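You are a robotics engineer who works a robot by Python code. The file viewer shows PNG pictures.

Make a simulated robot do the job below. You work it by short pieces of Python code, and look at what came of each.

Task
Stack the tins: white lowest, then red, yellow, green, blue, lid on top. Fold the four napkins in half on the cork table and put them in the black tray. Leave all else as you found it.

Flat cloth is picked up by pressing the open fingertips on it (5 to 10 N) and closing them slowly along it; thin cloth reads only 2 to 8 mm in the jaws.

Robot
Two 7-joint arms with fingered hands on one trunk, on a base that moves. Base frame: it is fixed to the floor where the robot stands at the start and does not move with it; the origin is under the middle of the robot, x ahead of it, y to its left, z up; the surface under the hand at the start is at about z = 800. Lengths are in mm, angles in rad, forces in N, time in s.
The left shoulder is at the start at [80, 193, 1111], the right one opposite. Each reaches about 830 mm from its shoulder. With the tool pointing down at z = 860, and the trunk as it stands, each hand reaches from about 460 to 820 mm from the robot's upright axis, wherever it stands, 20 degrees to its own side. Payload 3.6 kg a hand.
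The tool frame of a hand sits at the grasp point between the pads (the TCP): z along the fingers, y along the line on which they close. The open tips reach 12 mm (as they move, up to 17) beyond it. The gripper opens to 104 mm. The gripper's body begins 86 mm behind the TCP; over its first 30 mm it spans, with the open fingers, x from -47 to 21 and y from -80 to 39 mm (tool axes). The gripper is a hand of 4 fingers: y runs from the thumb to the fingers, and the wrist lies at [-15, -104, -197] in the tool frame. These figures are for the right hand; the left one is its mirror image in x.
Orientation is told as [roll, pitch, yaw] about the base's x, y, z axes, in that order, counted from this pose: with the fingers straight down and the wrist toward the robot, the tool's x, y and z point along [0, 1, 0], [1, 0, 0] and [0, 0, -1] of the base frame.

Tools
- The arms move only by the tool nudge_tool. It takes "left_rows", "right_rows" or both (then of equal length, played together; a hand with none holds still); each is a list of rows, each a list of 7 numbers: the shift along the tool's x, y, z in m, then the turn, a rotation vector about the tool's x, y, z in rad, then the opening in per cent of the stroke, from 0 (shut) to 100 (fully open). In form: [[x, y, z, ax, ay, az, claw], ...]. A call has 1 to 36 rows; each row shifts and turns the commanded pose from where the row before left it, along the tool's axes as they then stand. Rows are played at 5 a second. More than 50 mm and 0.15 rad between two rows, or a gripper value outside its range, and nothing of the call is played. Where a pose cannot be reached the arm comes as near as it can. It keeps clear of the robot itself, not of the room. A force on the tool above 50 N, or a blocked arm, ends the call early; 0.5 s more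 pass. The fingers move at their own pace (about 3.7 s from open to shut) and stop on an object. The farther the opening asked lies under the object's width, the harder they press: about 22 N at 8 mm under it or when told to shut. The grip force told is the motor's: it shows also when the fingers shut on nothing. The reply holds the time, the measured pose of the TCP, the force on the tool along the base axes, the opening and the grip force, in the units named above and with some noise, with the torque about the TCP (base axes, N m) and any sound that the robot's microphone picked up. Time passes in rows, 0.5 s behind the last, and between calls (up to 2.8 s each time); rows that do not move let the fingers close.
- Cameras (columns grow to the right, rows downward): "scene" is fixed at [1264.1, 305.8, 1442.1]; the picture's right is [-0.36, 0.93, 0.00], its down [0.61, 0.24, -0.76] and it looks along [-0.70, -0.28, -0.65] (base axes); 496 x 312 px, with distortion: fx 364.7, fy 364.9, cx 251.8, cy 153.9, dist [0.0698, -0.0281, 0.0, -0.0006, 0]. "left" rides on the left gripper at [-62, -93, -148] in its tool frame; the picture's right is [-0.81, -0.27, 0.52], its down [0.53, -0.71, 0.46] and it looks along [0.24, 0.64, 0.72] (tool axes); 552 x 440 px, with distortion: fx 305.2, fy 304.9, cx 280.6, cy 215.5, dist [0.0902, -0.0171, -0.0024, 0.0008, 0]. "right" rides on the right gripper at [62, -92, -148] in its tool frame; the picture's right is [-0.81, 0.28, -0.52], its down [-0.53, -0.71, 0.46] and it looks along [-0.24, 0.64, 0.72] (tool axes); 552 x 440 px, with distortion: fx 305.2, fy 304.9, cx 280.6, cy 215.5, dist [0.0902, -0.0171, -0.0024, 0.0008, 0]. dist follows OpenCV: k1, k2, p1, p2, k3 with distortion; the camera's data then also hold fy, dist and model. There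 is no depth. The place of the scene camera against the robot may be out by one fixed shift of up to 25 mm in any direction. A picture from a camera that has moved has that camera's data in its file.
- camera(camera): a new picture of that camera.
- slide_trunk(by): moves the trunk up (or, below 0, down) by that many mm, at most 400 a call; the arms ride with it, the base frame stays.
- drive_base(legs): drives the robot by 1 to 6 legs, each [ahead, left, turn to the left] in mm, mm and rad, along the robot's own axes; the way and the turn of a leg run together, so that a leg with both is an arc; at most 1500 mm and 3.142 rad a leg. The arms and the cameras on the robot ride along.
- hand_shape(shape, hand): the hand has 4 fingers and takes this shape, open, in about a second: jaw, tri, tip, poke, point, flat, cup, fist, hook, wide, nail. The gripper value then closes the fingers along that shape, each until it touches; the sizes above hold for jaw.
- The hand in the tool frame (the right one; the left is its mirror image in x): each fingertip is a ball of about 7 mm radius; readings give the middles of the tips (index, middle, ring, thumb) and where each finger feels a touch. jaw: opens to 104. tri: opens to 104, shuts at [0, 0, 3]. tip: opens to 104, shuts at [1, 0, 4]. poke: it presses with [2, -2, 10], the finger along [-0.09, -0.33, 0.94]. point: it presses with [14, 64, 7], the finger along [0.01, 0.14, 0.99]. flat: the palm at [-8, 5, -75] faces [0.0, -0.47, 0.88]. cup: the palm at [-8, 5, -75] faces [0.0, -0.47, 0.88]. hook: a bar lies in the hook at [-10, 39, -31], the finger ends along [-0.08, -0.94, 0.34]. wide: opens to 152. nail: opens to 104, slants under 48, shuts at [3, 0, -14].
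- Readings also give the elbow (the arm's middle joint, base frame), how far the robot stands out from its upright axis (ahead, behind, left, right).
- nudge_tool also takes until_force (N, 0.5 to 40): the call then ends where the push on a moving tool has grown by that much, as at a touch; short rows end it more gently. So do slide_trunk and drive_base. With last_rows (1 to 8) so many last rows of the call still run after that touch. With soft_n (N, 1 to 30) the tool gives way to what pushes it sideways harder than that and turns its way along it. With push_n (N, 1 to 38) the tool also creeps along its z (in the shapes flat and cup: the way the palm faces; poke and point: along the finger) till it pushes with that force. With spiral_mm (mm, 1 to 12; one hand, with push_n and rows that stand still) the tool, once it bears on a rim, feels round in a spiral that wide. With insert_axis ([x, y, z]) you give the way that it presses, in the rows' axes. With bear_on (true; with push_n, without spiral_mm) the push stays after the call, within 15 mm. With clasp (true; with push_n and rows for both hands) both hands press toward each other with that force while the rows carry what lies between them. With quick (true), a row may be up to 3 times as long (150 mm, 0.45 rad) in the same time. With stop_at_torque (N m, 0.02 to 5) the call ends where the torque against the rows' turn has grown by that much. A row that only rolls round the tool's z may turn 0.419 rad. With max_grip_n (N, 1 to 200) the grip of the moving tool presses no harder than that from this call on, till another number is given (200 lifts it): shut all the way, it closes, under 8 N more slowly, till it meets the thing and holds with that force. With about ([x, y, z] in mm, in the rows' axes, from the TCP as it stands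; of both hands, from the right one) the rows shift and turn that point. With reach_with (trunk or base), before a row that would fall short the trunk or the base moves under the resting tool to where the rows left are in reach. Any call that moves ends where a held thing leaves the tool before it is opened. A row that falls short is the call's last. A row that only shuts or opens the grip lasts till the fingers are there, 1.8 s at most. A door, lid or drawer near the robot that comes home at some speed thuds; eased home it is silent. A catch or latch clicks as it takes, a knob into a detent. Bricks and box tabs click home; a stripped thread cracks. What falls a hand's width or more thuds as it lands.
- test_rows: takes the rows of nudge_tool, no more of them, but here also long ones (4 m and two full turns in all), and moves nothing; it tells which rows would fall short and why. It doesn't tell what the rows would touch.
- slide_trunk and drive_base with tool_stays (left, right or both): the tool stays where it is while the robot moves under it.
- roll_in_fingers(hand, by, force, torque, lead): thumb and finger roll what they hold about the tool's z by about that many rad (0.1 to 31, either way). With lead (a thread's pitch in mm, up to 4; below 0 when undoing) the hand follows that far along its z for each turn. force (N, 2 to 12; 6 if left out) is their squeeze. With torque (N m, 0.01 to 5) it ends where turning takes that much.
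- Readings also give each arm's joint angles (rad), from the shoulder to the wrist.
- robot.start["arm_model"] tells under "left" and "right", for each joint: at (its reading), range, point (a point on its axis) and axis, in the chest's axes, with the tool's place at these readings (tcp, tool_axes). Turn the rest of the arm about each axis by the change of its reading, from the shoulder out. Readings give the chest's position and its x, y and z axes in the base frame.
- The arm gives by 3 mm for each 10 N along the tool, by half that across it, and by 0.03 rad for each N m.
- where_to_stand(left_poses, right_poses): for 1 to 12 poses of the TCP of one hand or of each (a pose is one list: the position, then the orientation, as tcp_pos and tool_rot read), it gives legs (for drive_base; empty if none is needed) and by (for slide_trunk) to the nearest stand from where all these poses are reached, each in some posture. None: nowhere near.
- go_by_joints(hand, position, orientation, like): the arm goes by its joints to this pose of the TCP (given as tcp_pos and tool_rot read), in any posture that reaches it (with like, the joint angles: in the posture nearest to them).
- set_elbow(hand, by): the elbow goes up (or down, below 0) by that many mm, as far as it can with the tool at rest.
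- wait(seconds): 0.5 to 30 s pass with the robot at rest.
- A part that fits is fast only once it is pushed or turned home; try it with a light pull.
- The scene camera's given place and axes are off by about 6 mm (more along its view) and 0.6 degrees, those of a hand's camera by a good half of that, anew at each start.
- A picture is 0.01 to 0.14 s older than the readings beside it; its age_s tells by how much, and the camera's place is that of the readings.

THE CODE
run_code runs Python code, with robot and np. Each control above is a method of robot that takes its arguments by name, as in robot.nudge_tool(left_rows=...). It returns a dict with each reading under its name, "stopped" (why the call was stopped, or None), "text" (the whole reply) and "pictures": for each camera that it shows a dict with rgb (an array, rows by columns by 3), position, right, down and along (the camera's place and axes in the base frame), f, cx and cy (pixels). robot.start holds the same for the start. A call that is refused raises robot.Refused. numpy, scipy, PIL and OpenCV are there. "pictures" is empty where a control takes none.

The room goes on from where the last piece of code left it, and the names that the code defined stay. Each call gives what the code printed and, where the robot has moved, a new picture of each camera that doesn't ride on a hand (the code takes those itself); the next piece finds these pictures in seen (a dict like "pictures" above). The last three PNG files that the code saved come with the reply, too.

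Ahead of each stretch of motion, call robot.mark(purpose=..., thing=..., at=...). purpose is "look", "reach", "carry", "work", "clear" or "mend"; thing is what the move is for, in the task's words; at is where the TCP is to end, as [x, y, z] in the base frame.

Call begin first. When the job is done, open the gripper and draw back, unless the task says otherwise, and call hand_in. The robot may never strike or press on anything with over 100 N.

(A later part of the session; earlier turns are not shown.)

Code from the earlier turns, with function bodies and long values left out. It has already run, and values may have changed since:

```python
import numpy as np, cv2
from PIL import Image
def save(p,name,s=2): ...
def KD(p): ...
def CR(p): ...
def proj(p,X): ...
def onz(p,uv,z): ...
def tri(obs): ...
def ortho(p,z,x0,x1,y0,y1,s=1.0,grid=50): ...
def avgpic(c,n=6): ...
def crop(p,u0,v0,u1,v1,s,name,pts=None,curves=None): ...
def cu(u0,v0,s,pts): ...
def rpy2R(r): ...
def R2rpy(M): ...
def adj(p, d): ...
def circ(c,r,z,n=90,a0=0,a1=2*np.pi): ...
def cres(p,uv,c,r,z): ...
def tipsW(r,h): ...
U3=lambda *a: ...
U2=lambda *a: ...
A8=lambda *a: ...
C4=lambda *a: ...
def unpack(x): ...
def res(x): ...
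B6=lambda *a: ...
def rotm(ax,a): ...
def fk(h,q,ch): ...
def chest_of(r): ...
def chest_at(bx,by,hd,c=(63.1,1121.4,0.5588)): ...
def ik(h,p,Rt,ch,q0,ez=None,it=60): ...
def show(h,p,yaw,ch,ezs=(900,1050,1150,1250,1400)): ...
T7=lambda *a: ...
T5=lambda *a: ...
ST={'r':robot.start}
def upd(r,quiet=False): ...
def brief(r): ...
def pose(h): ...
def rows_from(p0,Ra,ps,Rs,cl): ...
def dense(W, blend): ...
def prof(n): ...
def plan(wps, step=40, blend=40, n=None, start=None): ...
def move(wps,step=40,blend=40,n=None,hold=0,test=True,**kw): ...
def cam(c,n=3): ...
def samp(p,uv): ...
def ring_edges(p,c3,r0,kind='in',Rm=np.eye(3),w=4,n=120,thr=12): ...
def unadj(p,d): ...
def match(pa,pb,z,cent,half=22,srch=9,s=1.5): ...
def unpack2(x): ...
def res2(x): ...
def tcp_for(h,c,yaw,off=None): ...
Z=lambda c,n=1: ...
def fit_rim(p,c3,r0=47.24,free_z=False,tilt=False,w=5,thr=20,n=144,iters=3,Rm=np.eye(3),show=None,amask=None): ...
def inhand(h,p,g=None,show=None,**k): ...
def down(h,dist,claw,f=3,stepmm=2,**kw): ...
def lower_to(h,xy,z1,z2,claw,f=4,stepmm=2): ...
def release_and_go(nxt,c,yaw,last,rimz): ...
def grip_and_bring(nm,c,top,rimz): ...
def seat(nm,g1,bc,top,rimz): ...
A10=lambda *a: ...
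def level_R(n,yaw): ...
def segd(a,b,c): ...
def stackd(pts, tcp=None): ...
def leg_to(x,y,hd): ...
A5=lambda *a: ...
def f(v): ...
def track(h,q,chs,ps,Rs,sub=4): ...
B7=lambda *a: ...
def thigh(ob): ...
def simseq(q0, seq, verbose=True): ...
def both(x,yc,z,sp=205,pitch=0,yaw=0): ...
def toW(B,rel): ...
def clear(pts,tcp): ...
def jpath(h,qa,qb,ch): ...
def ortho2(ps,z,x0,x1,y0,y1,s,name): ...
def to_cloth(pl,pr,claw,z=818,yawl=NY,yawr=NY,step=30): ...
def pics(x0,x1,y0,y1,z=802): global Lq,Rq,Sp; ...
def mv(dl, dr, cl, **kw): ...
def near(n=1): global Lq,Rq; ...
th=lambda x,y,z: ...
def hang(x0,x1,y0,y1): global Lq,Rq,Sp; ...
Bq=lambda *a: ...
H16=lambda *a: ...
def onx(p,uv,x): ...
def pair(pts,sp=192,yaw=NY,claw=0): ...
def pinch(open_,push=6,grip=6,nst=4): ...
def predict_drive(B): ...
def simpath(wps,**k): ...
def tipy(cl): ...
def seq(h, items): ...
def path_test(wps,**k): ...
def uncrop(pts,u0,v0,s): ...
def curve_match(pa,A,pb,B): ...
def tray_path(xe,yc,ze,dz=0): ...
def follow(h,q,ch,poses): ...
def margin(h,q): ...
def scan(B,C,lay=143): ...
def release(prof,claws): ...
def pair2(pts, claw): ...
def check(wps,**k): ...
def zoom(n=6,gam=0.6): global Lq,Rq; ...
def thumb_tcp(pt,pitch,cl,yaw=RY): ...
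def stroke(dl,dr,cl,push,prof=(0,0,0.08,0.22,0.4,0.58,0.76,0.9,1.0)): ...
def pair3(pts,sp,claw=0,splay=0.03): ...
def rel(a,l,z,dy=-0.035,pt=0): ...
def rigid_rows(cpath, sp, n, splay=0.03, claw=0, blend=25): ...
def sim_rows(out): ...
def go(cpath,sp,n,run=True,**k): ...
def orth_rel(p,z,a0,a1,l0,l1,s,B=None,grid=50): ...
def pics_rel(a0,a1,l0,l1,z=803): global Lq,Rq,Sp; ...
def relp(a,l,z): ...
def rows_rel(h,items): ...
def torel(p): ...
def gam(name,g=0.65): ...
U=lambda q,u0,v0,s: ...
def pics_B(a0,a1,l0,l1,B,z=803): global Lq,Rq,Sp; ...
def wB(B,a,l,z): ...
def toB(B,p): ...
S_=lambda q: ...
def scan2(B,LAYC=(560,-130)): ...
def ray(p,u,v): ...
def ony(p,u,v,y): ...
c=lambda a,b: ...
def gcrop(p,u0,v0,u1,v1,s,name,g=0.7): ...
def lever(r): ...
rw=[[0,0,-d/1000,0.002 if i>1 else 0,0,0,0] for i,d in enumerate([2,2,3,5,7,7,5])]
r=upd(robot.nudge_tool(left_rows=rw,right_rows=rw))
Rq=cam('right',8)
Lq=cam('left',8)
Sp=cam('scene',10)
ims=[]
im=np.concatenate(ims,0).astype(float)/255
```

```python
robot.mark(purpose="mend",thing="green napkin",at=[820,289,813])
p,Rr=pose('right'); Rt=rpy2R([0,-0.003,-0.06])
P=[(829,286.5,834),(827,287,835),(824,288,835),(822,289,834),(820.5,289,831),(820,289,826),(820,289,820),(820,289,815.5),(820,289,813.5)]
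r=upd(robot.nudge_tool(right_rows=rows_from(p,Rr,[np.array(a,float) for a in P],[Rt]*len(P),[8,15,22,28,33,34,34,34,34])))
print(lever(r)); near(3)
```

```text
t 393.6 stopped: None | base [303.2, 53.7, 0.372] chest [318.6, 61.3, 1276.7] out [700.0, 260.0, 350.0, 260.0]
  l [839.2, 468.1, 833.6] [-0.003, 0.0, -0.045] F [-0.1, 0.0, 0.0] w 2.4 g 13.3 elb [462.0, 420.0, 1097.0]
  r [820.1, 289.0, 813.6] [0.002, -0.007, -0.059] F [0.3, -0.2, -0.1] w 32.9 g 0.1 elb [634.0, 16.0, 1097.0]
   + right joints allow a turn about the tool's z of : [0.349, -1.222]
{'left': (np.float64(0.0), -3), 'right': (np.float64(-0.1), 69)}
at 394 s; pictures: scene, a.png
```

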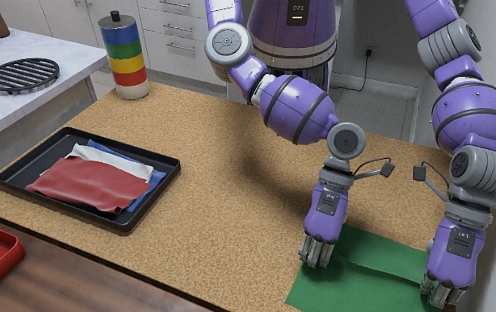

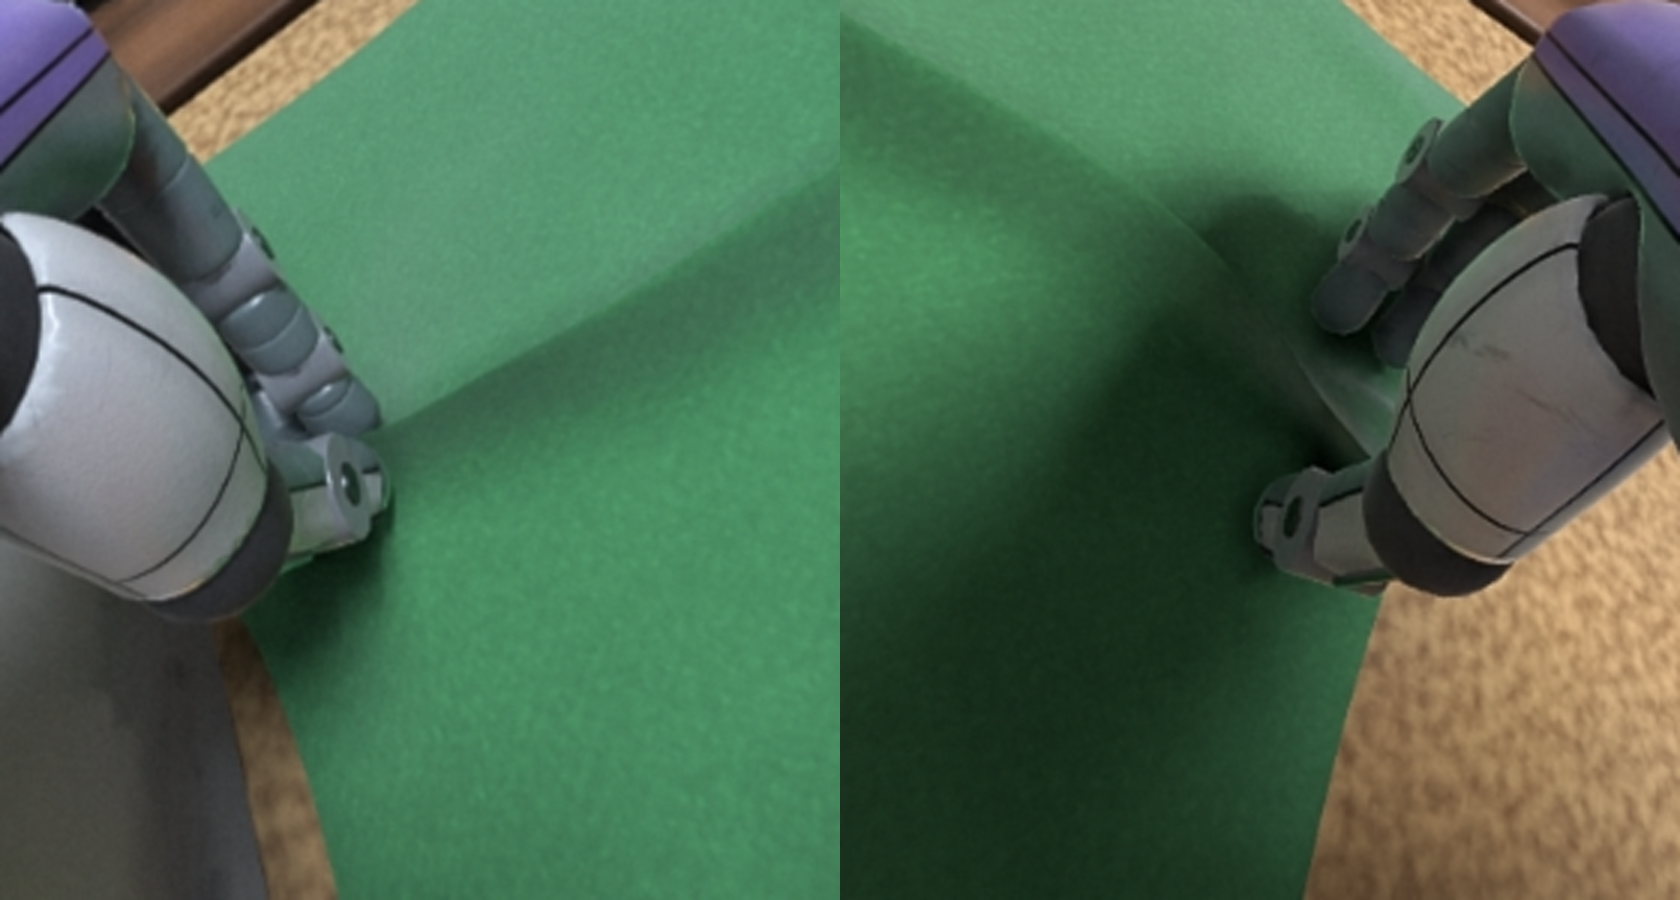

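```python
r=upd(robot.nudge_tool(right_rows=[[0,0,0.0007,0.003,0,0,0]]+Z(0,1),max_grip_n=13)); print(lever(r))
for h in ('left','right'): print(h,r[h+'_fingertips'],r.get(h+'_touch'))
pics(660,1010,210,560,801); zoom(8,0.55)
```

```text
t 394.5 stopped: None | base [303.2, 53.7, 0.371] chest [318.7, 61.2, 1276.8] out [700.0, 260.0, 350.0, 260.0]
  l [839.3, 468.0, 833.4] [-0.003, 0.0, -0.045] F [0.2, 0.1, -0.1] w 2.4 g 12.9 elb [463.0, 420.0, 1098.0]
  r [821.4, 288.9, 813.6] [-0.002, 0.0, -0.061] F [2.3, -0.2, 3.1] w 10.8 g 0.1 elb [633.0, 17.0, 1098.0]
   + right joints allow a turn about the tool's z of : [0.349, -1.222]
{'left': (np.float64(-0.1), 62), 'right': (np.float64(3.1), 3)}
left [[-2.0, 3.5, 4.5], [10.6, 5.9, 2.0], [27.9, -0.4, 0.7], [1.8, -10.1, 2.1]] None
right [[5.8, 14.2, 5.3], [-11.2, 14.9, 3.2], [-27.3, 14.7, 0.1], [0.0, -14.3, 3.5]] None
at 396 s; pictures: scene, b.png, c.png, a.png
```

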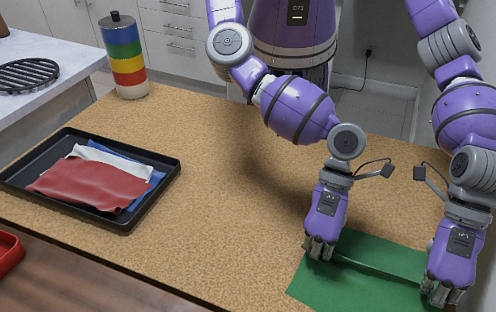

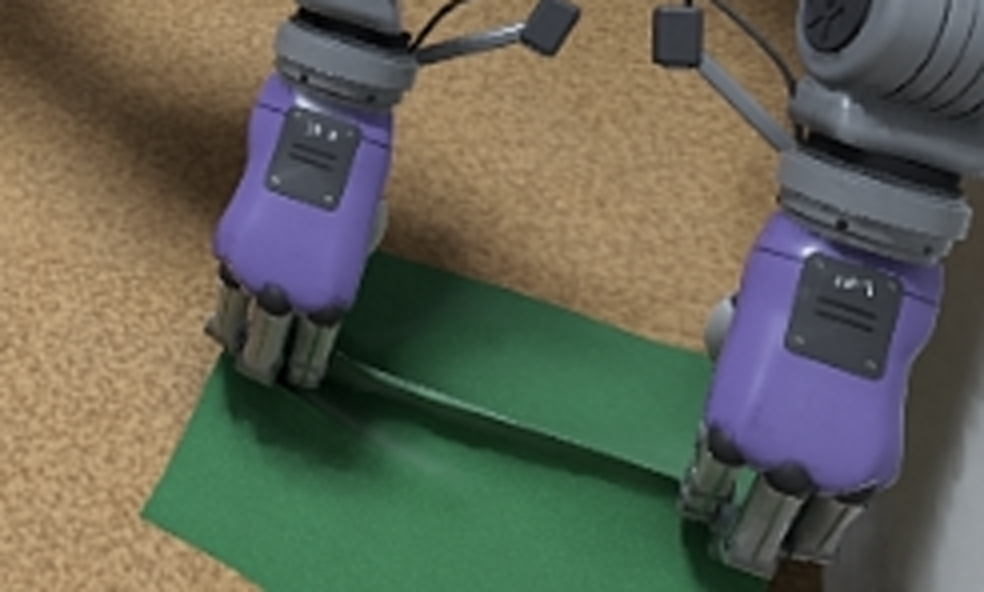

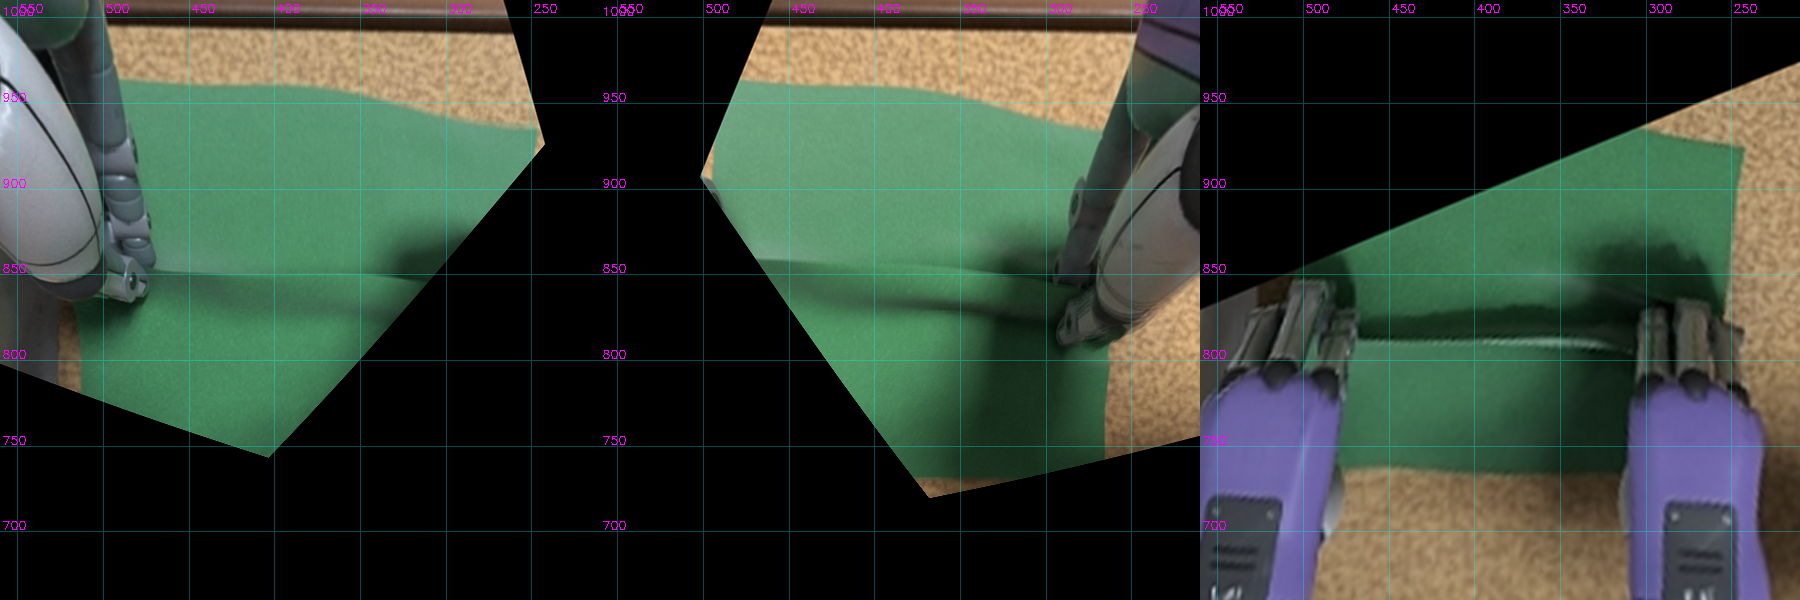

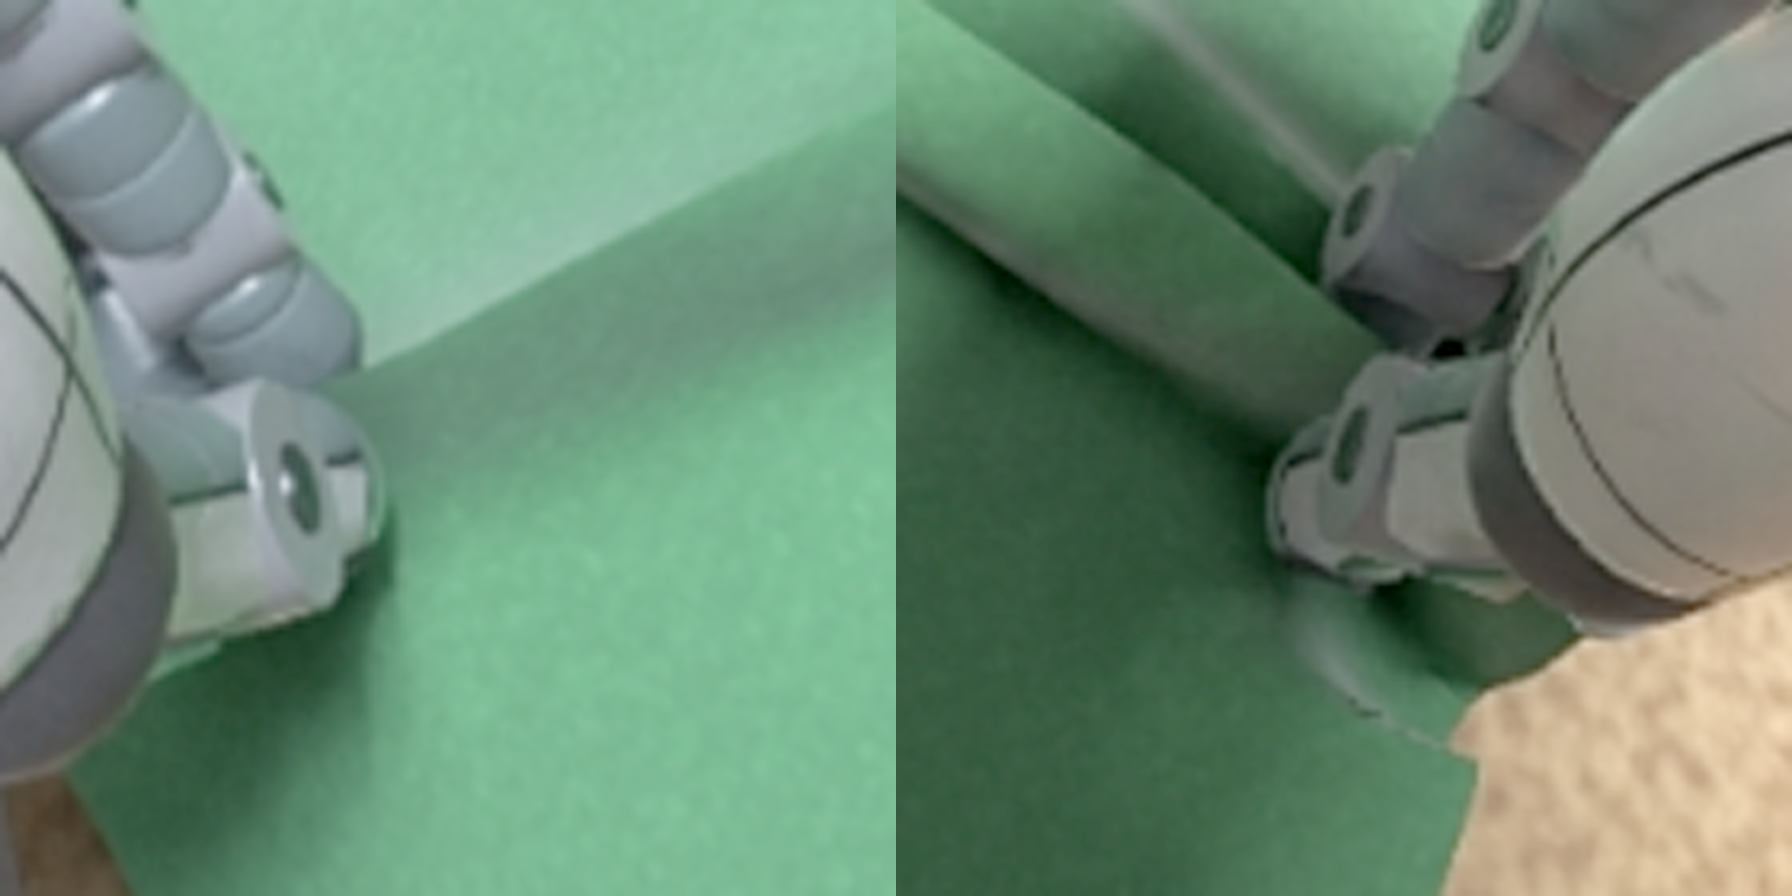

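```python
Bn=ST['r']['robot x, y, heading']; HY=Bn[2]
Hc=wB(Bn,565,-80,975); print(Hc)
path=[(829,377,865,-0.085),(830,350,945,-0.04),(838,290,975,0.1),(Hc[0],Hc[1],975,HY)]
go(path,180,24,run=False,splay=0.01,blend=45)
```

```text
[858.764 183.982 975.   ]
left end [826. 268. 975.] elbow [ 483.  383. 1089.] stack clearance 631 elbow ymax 454 err 0.0
right end [891. 100. 975.] elbow [ 685. -218. 1174.] stack clearance 223 elbow ymax 15 err 0.0
max step 16 every row is in reach
at 396 s; pictures: scene
```

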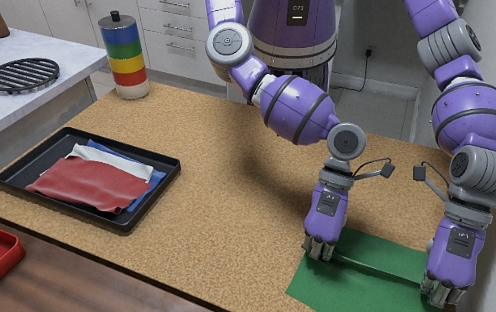

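```python
robot.mark(purpose="work",thing="green napkin",at=[859,184,975])
r=go(path,180,22,splay=0.01,blend=45)
hang(740,980,30,340)
```

```text
left end [826. 268. 975.] elbow [ 483.  383. 1089.] stack clearance 631 elbow ymax 454 err 0.0
right end [891. 100. 975.] elbow [ 685. -218. 1174.] stack clearance 223 elbow ymax 15 err 0.0
max step 18 every row is in reach
t 400.5 stopped: None | base [303.2, 53.7, 0.372] chest [318.5, 61.2, 1276.9] out [610.0, 260.0, 310.0, 470.0]
  l [825.9, 268.1, 974.8] [0.002, 0.002, 0.361] F [0.0, 0.0, -0.2] w 2.4 g 12.4 elb [482.0, 381.0, 1087.0]
  r [889.4, 99.6, 974.0] [0.0, 0.002, 0.382] F [0.0, -0.2, 0.0] w 0.0 g 12.9 elb [683.0, -219.0, 1173.0]
   + left joints allow a turn about the tool's z of : [1.92, -1.222]
   + right joints allow a turn about the tool's z of : [2.269, -1.92]
at 401 s; pictures: scene, a.png, b.png
```

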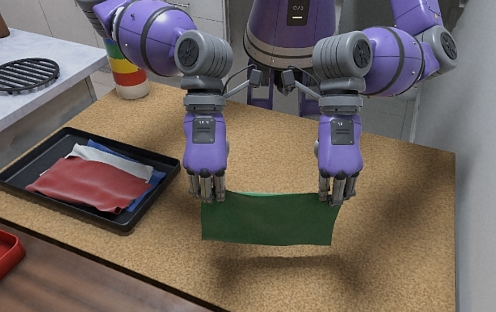

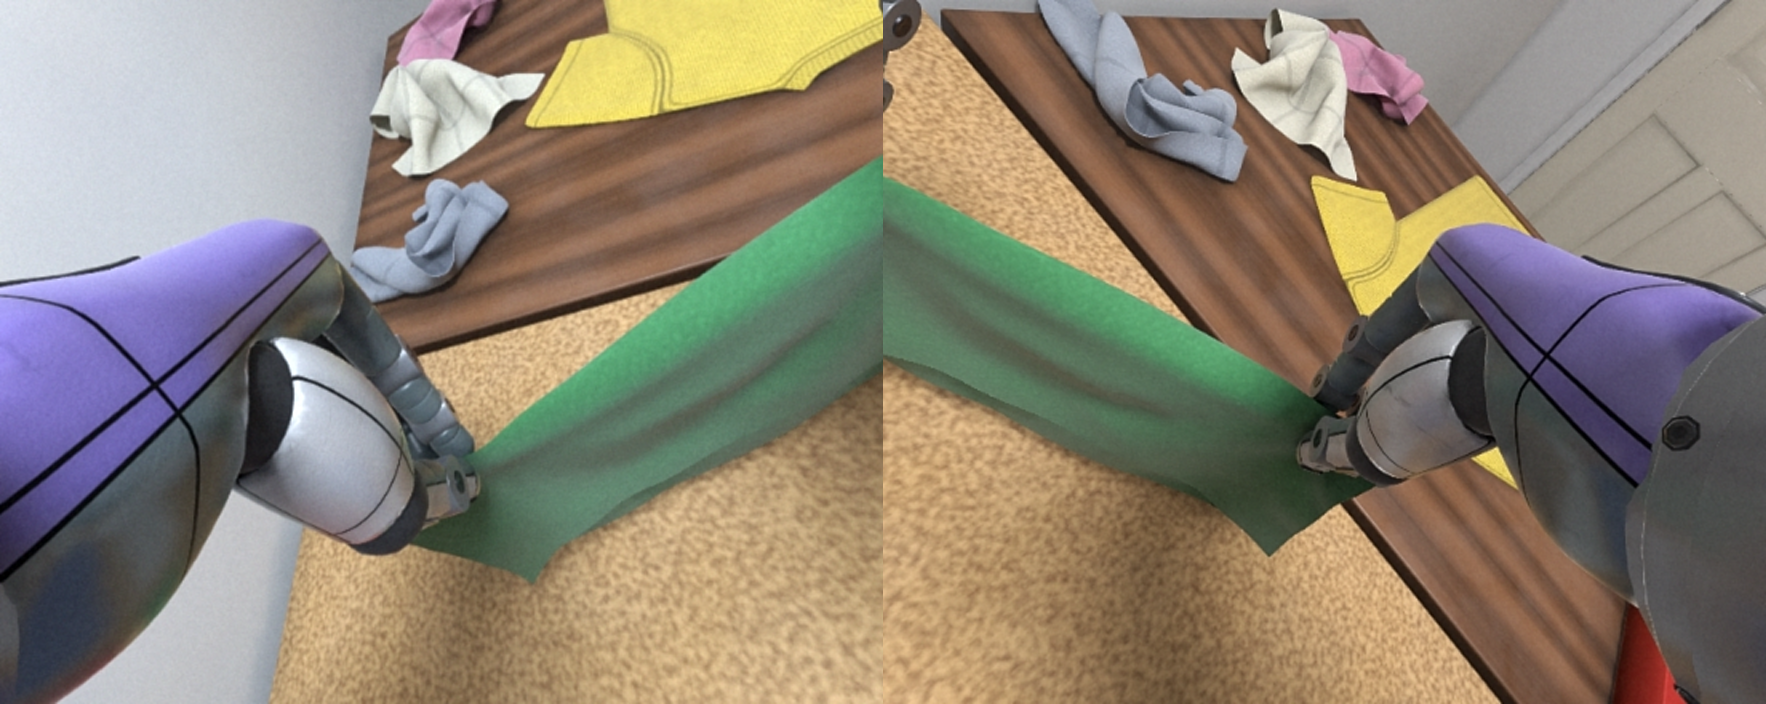

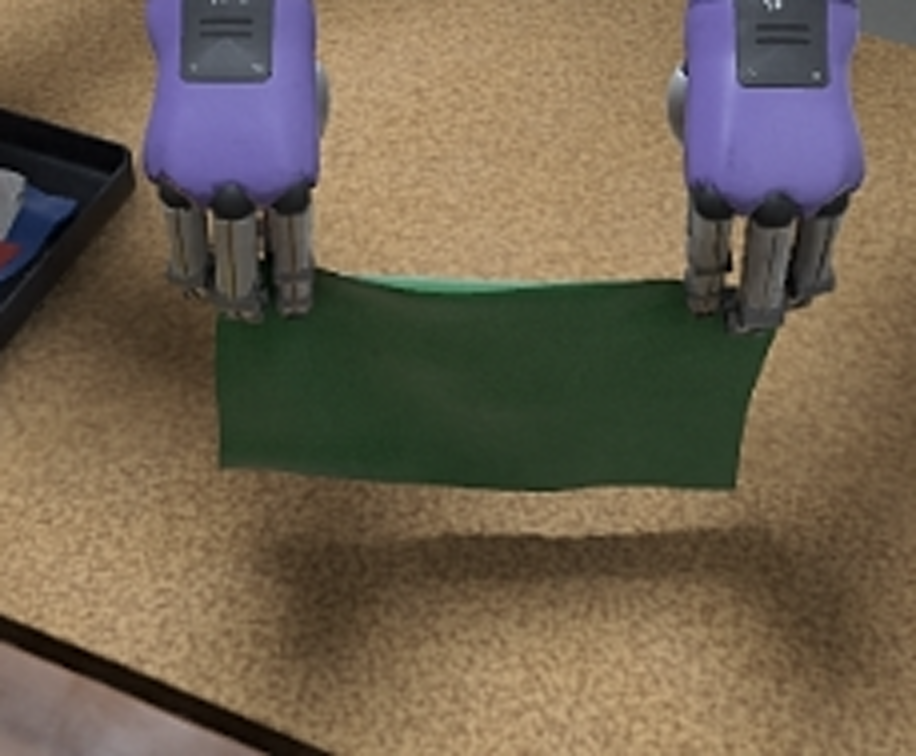

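```python
Lq=cam('left',6);Rq=cam('right',6);Sp=cam('scene',8)
def vplane(p,B,a,l0,l1,z0,z1,s=3):
    ls=np.arange(l1,l0,-1/s); zs=np.arange(z1,z0,-1/s); Lg,Zg=np.meshgrid(ls,zs)
    c,sn=np.cos(B[2]),np.sin(B[2]); X=np.stack([B[0]+c*a-sn*Lg,B[1]+sn*a+c*Lg,Zg],-1)
    uv=proj(p,X).astype(np.float32); im=cv2.remap(p['rgb'],uv[...,0],uv[...,1],cv2.INTER_CUBIC); im=(255*(im/255.)**0.7).astype(np.uint8); ov=im.copy()
    for z in range(int(np.ceil(z0/20))*20,int(z1),20):
        r_=int((z1-z)*s); cv2.line(ov,(0,r_),(im.shape[1],r_),(0,255,255),1); cv2.putText(im,str(z),(2,r_-2),0,0.4,(255,0,255),1); cv2.putText(ov,str(z),(2,r_-2),0,0.4,(255,0,255),1)
    for l in range(int(np.ceil(l0/50))*50,int(l1),50):
        c_=int((l1-l)*s); cv2.line(ov,(c_,0),(c_,im.shape[0]),(0,255,255),1); cv2.putText(im,str(l),(c_+2,12),0,0.4,(255,0,255),1); cv2.putText(ov,str(l),(c_+2,12),0,0.4,(255,0,255),1)
    return cv2.addWeighted(im,0.7,ov,0.3,0)
Image.fromarray(np.concatenate([vplane(p,Bn,565,-230,70,800,1000,2) for p in (Lq,Rq,Sp)],1)).save('a.png')
gcrop(Lq,250,200,552,380,5,'b.png'); gcrop(Rq,0,190,320,360,5,'c.png')
```

```text
at 401 s; pictures: a.png, b.png, c.png
```

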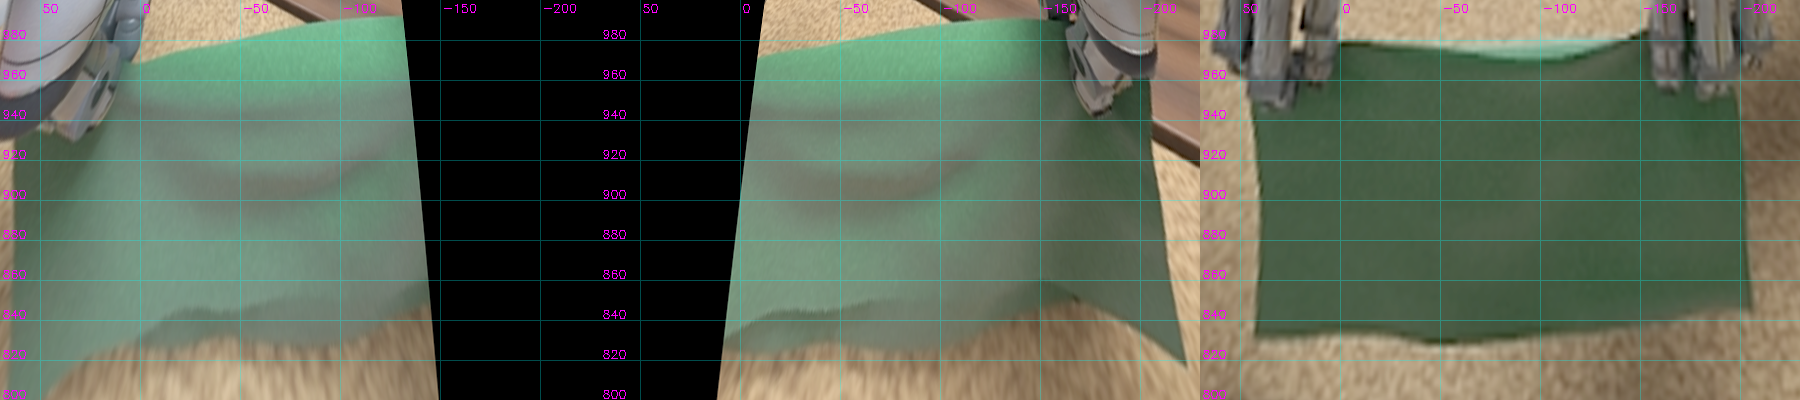

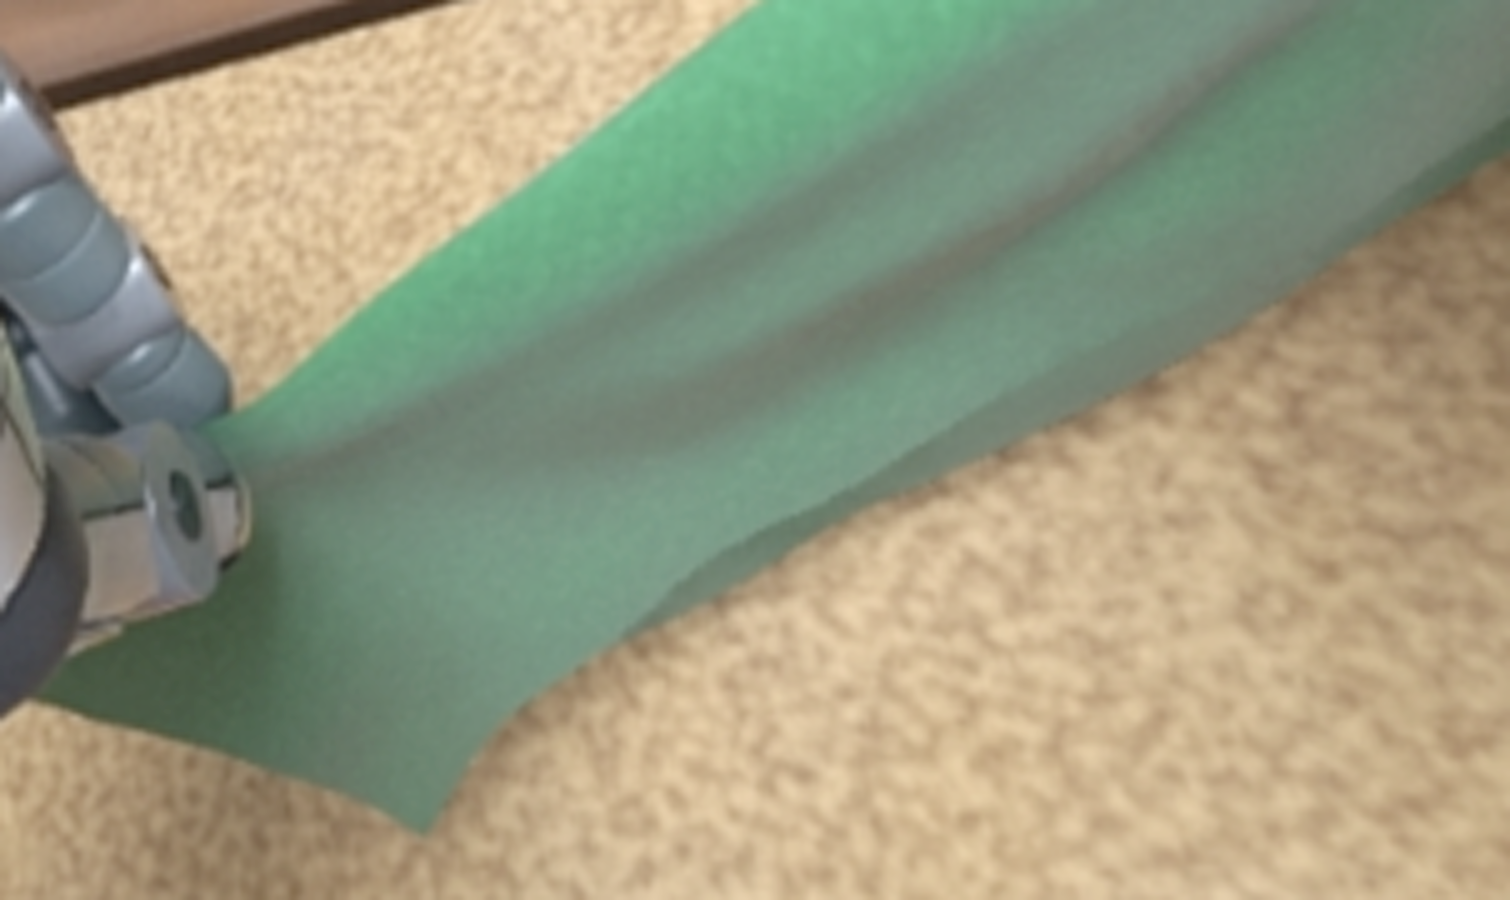

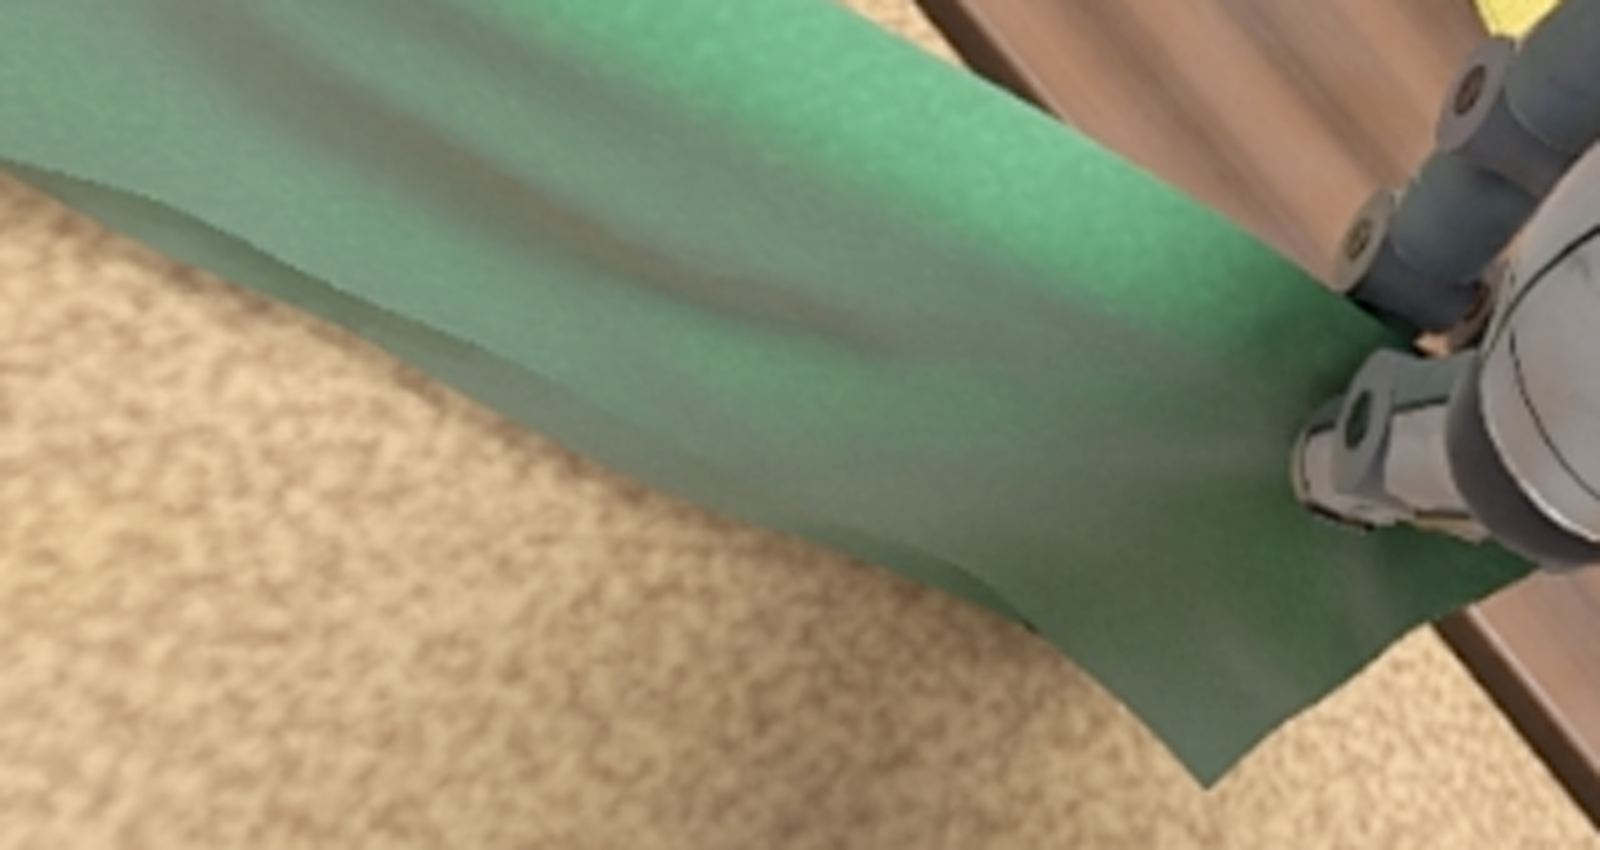

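```python
lay=[tuple(wB(Bn,a,-80,z))+(HY,) for a,z in [(563,948),(538,923),(508,893),(447,828),(422,818)]]
robot.mark(purpose="work",thing="green napkin",at=list(np.round(lay[-1][:3])))
r=go(lay,180,18,splay=0.01,blend=15)
pics_B(370,620,-240,80,Bn)
```

```text
left end [693. 216. 818.] elbow [ 368.  379. 1006.] stack clearance 530 elbow ymax 382 err 0.0
right end [758.  48. 818.] elbow [ 619. -274. 1109.] stack clearance 117 elbow ymax -218 err 0.0
max step 14 every row is in reach
t 404.7 stopped: None | base [303.2, 53.7, 0.372] chest [318.7, 61.4, 1276.5] out [470.0, 260.0, 340.0, 490.0]
  l [692.9, 215.5, 818.0] [0.0, 0.002, 0.359] F [0.1, -0.1, 0.2] w 2.4 g 12.9 elb [369.0, 380.0, 1006.0]
  r [758.9, 49.0, 817.5] [0.002, 0.0, 0.38] F [0.4, 0.0, 0.5] w 0.0 g 12.8 elb [621.0, -273.0, 1110.0]
   + left joints allow a turn about the tool's z of : [3.84, -1.396]
   + right joints allow a turn about the tool's z of : [2.094, -0.873]
at 405 s; pictures: scene, a.png, b.png, c.png
```

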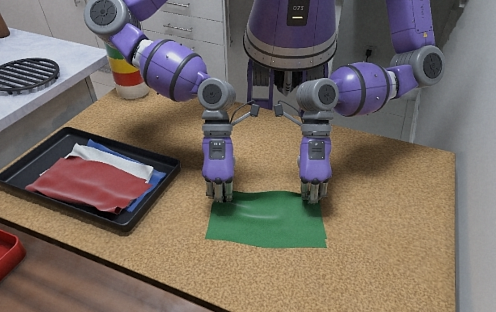

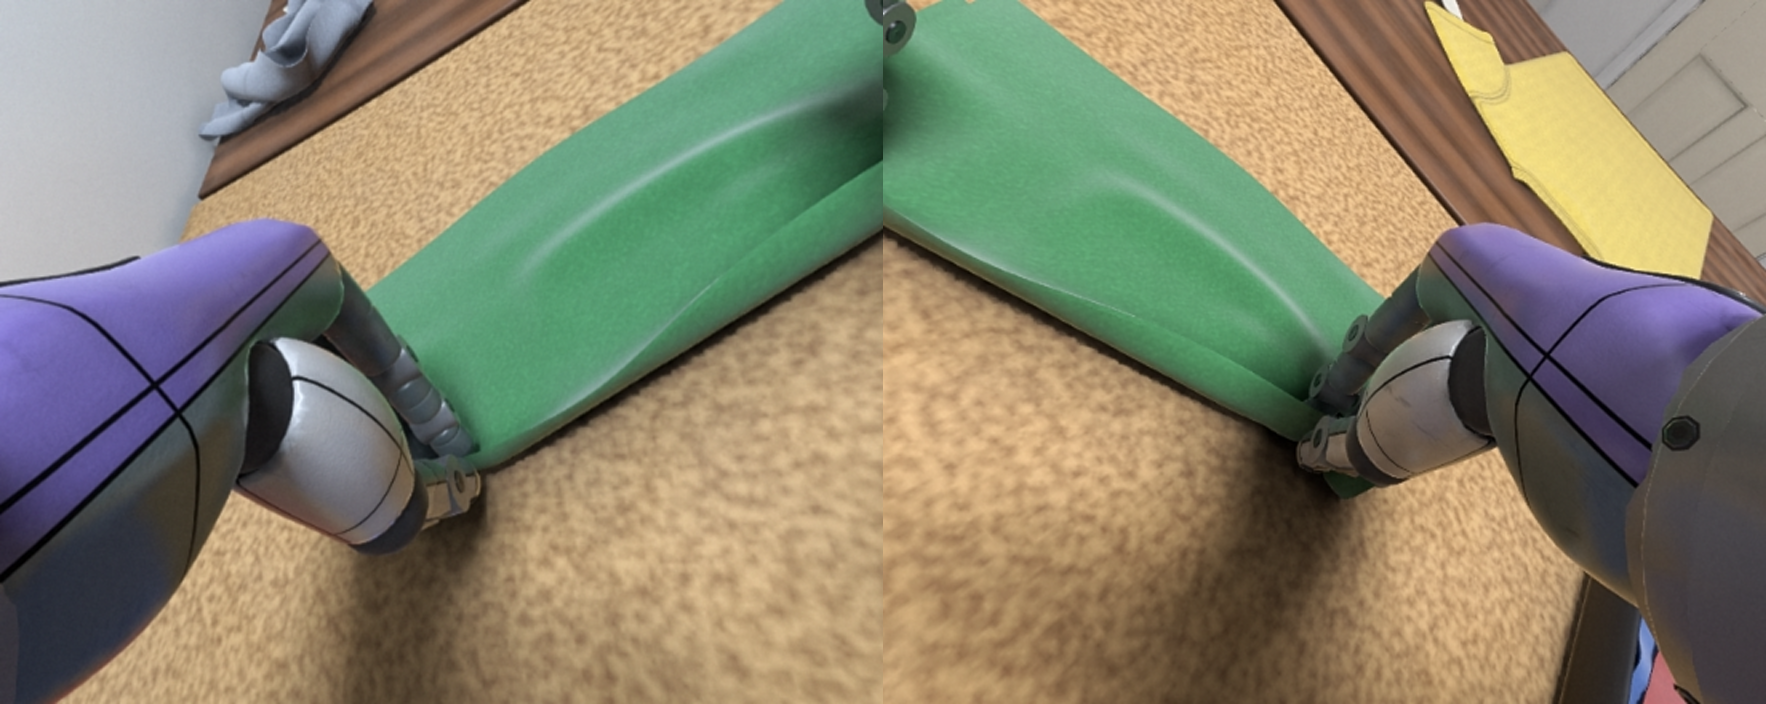

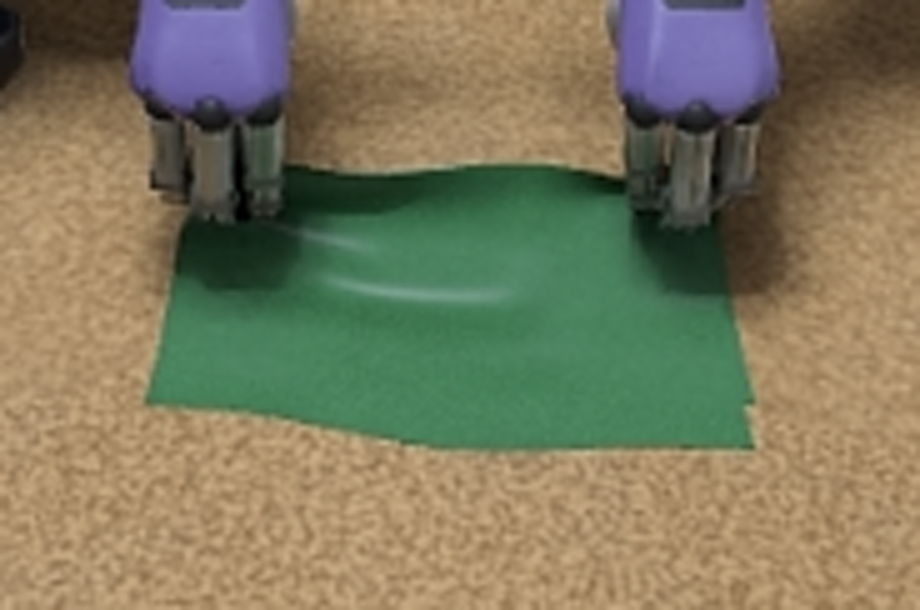

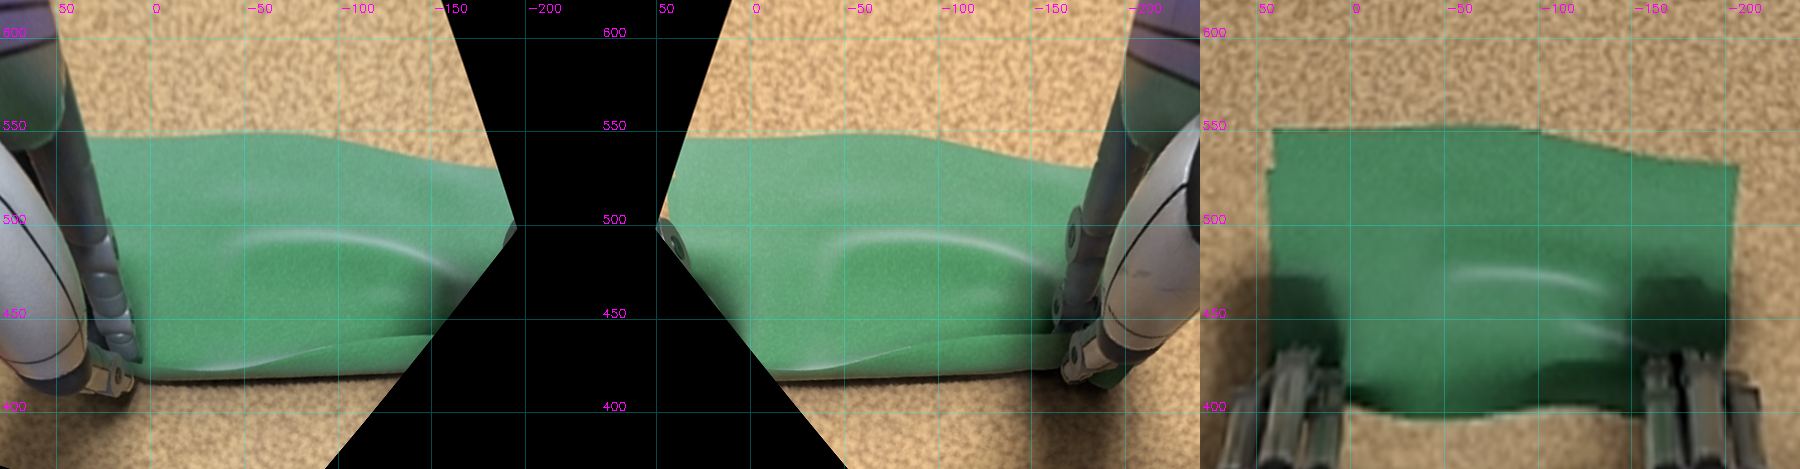

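```python
robot.mark(purpose="clear",thing="green napkin",at=[726,132,836])
r=release([(0,0,0),(0,0,1),(0,0,3),(0,0,7),(0,0,12),(0,0,16),(0,0,18)],[7,13,19,25,31,36,38])
pics_B(370,620,-240,80,Bn)
```

```text
t 407.1 stopped: None | base [303.2, 53.7, 0.372] chest [318.7, 61.4, 1276.5] out [490.0, 260.0, 350.0, 490.0]
  l [692.8, 215.7, 835.8] [0.002, 0.002, 0.359] F [0.0, -0.1, -0.3] w 38.8 g 0.2 elb [372.0, 382.0, 1008.0]
  r [758.5, 49.4, 835.1] [0.002, 0.002, 0.382] F [0.1, 0.0, 0.1] w 39.9 g 0.1 elb [623.0, -277.0, 1116.0]
   + left joints allow a turn about the tool's z of : [4.014, -1.222]
   + right joints allow a turn about the tool's z of : [1.92, -0.873]
at 407 s; pictures: scene, a.png, b.png, c.png
```

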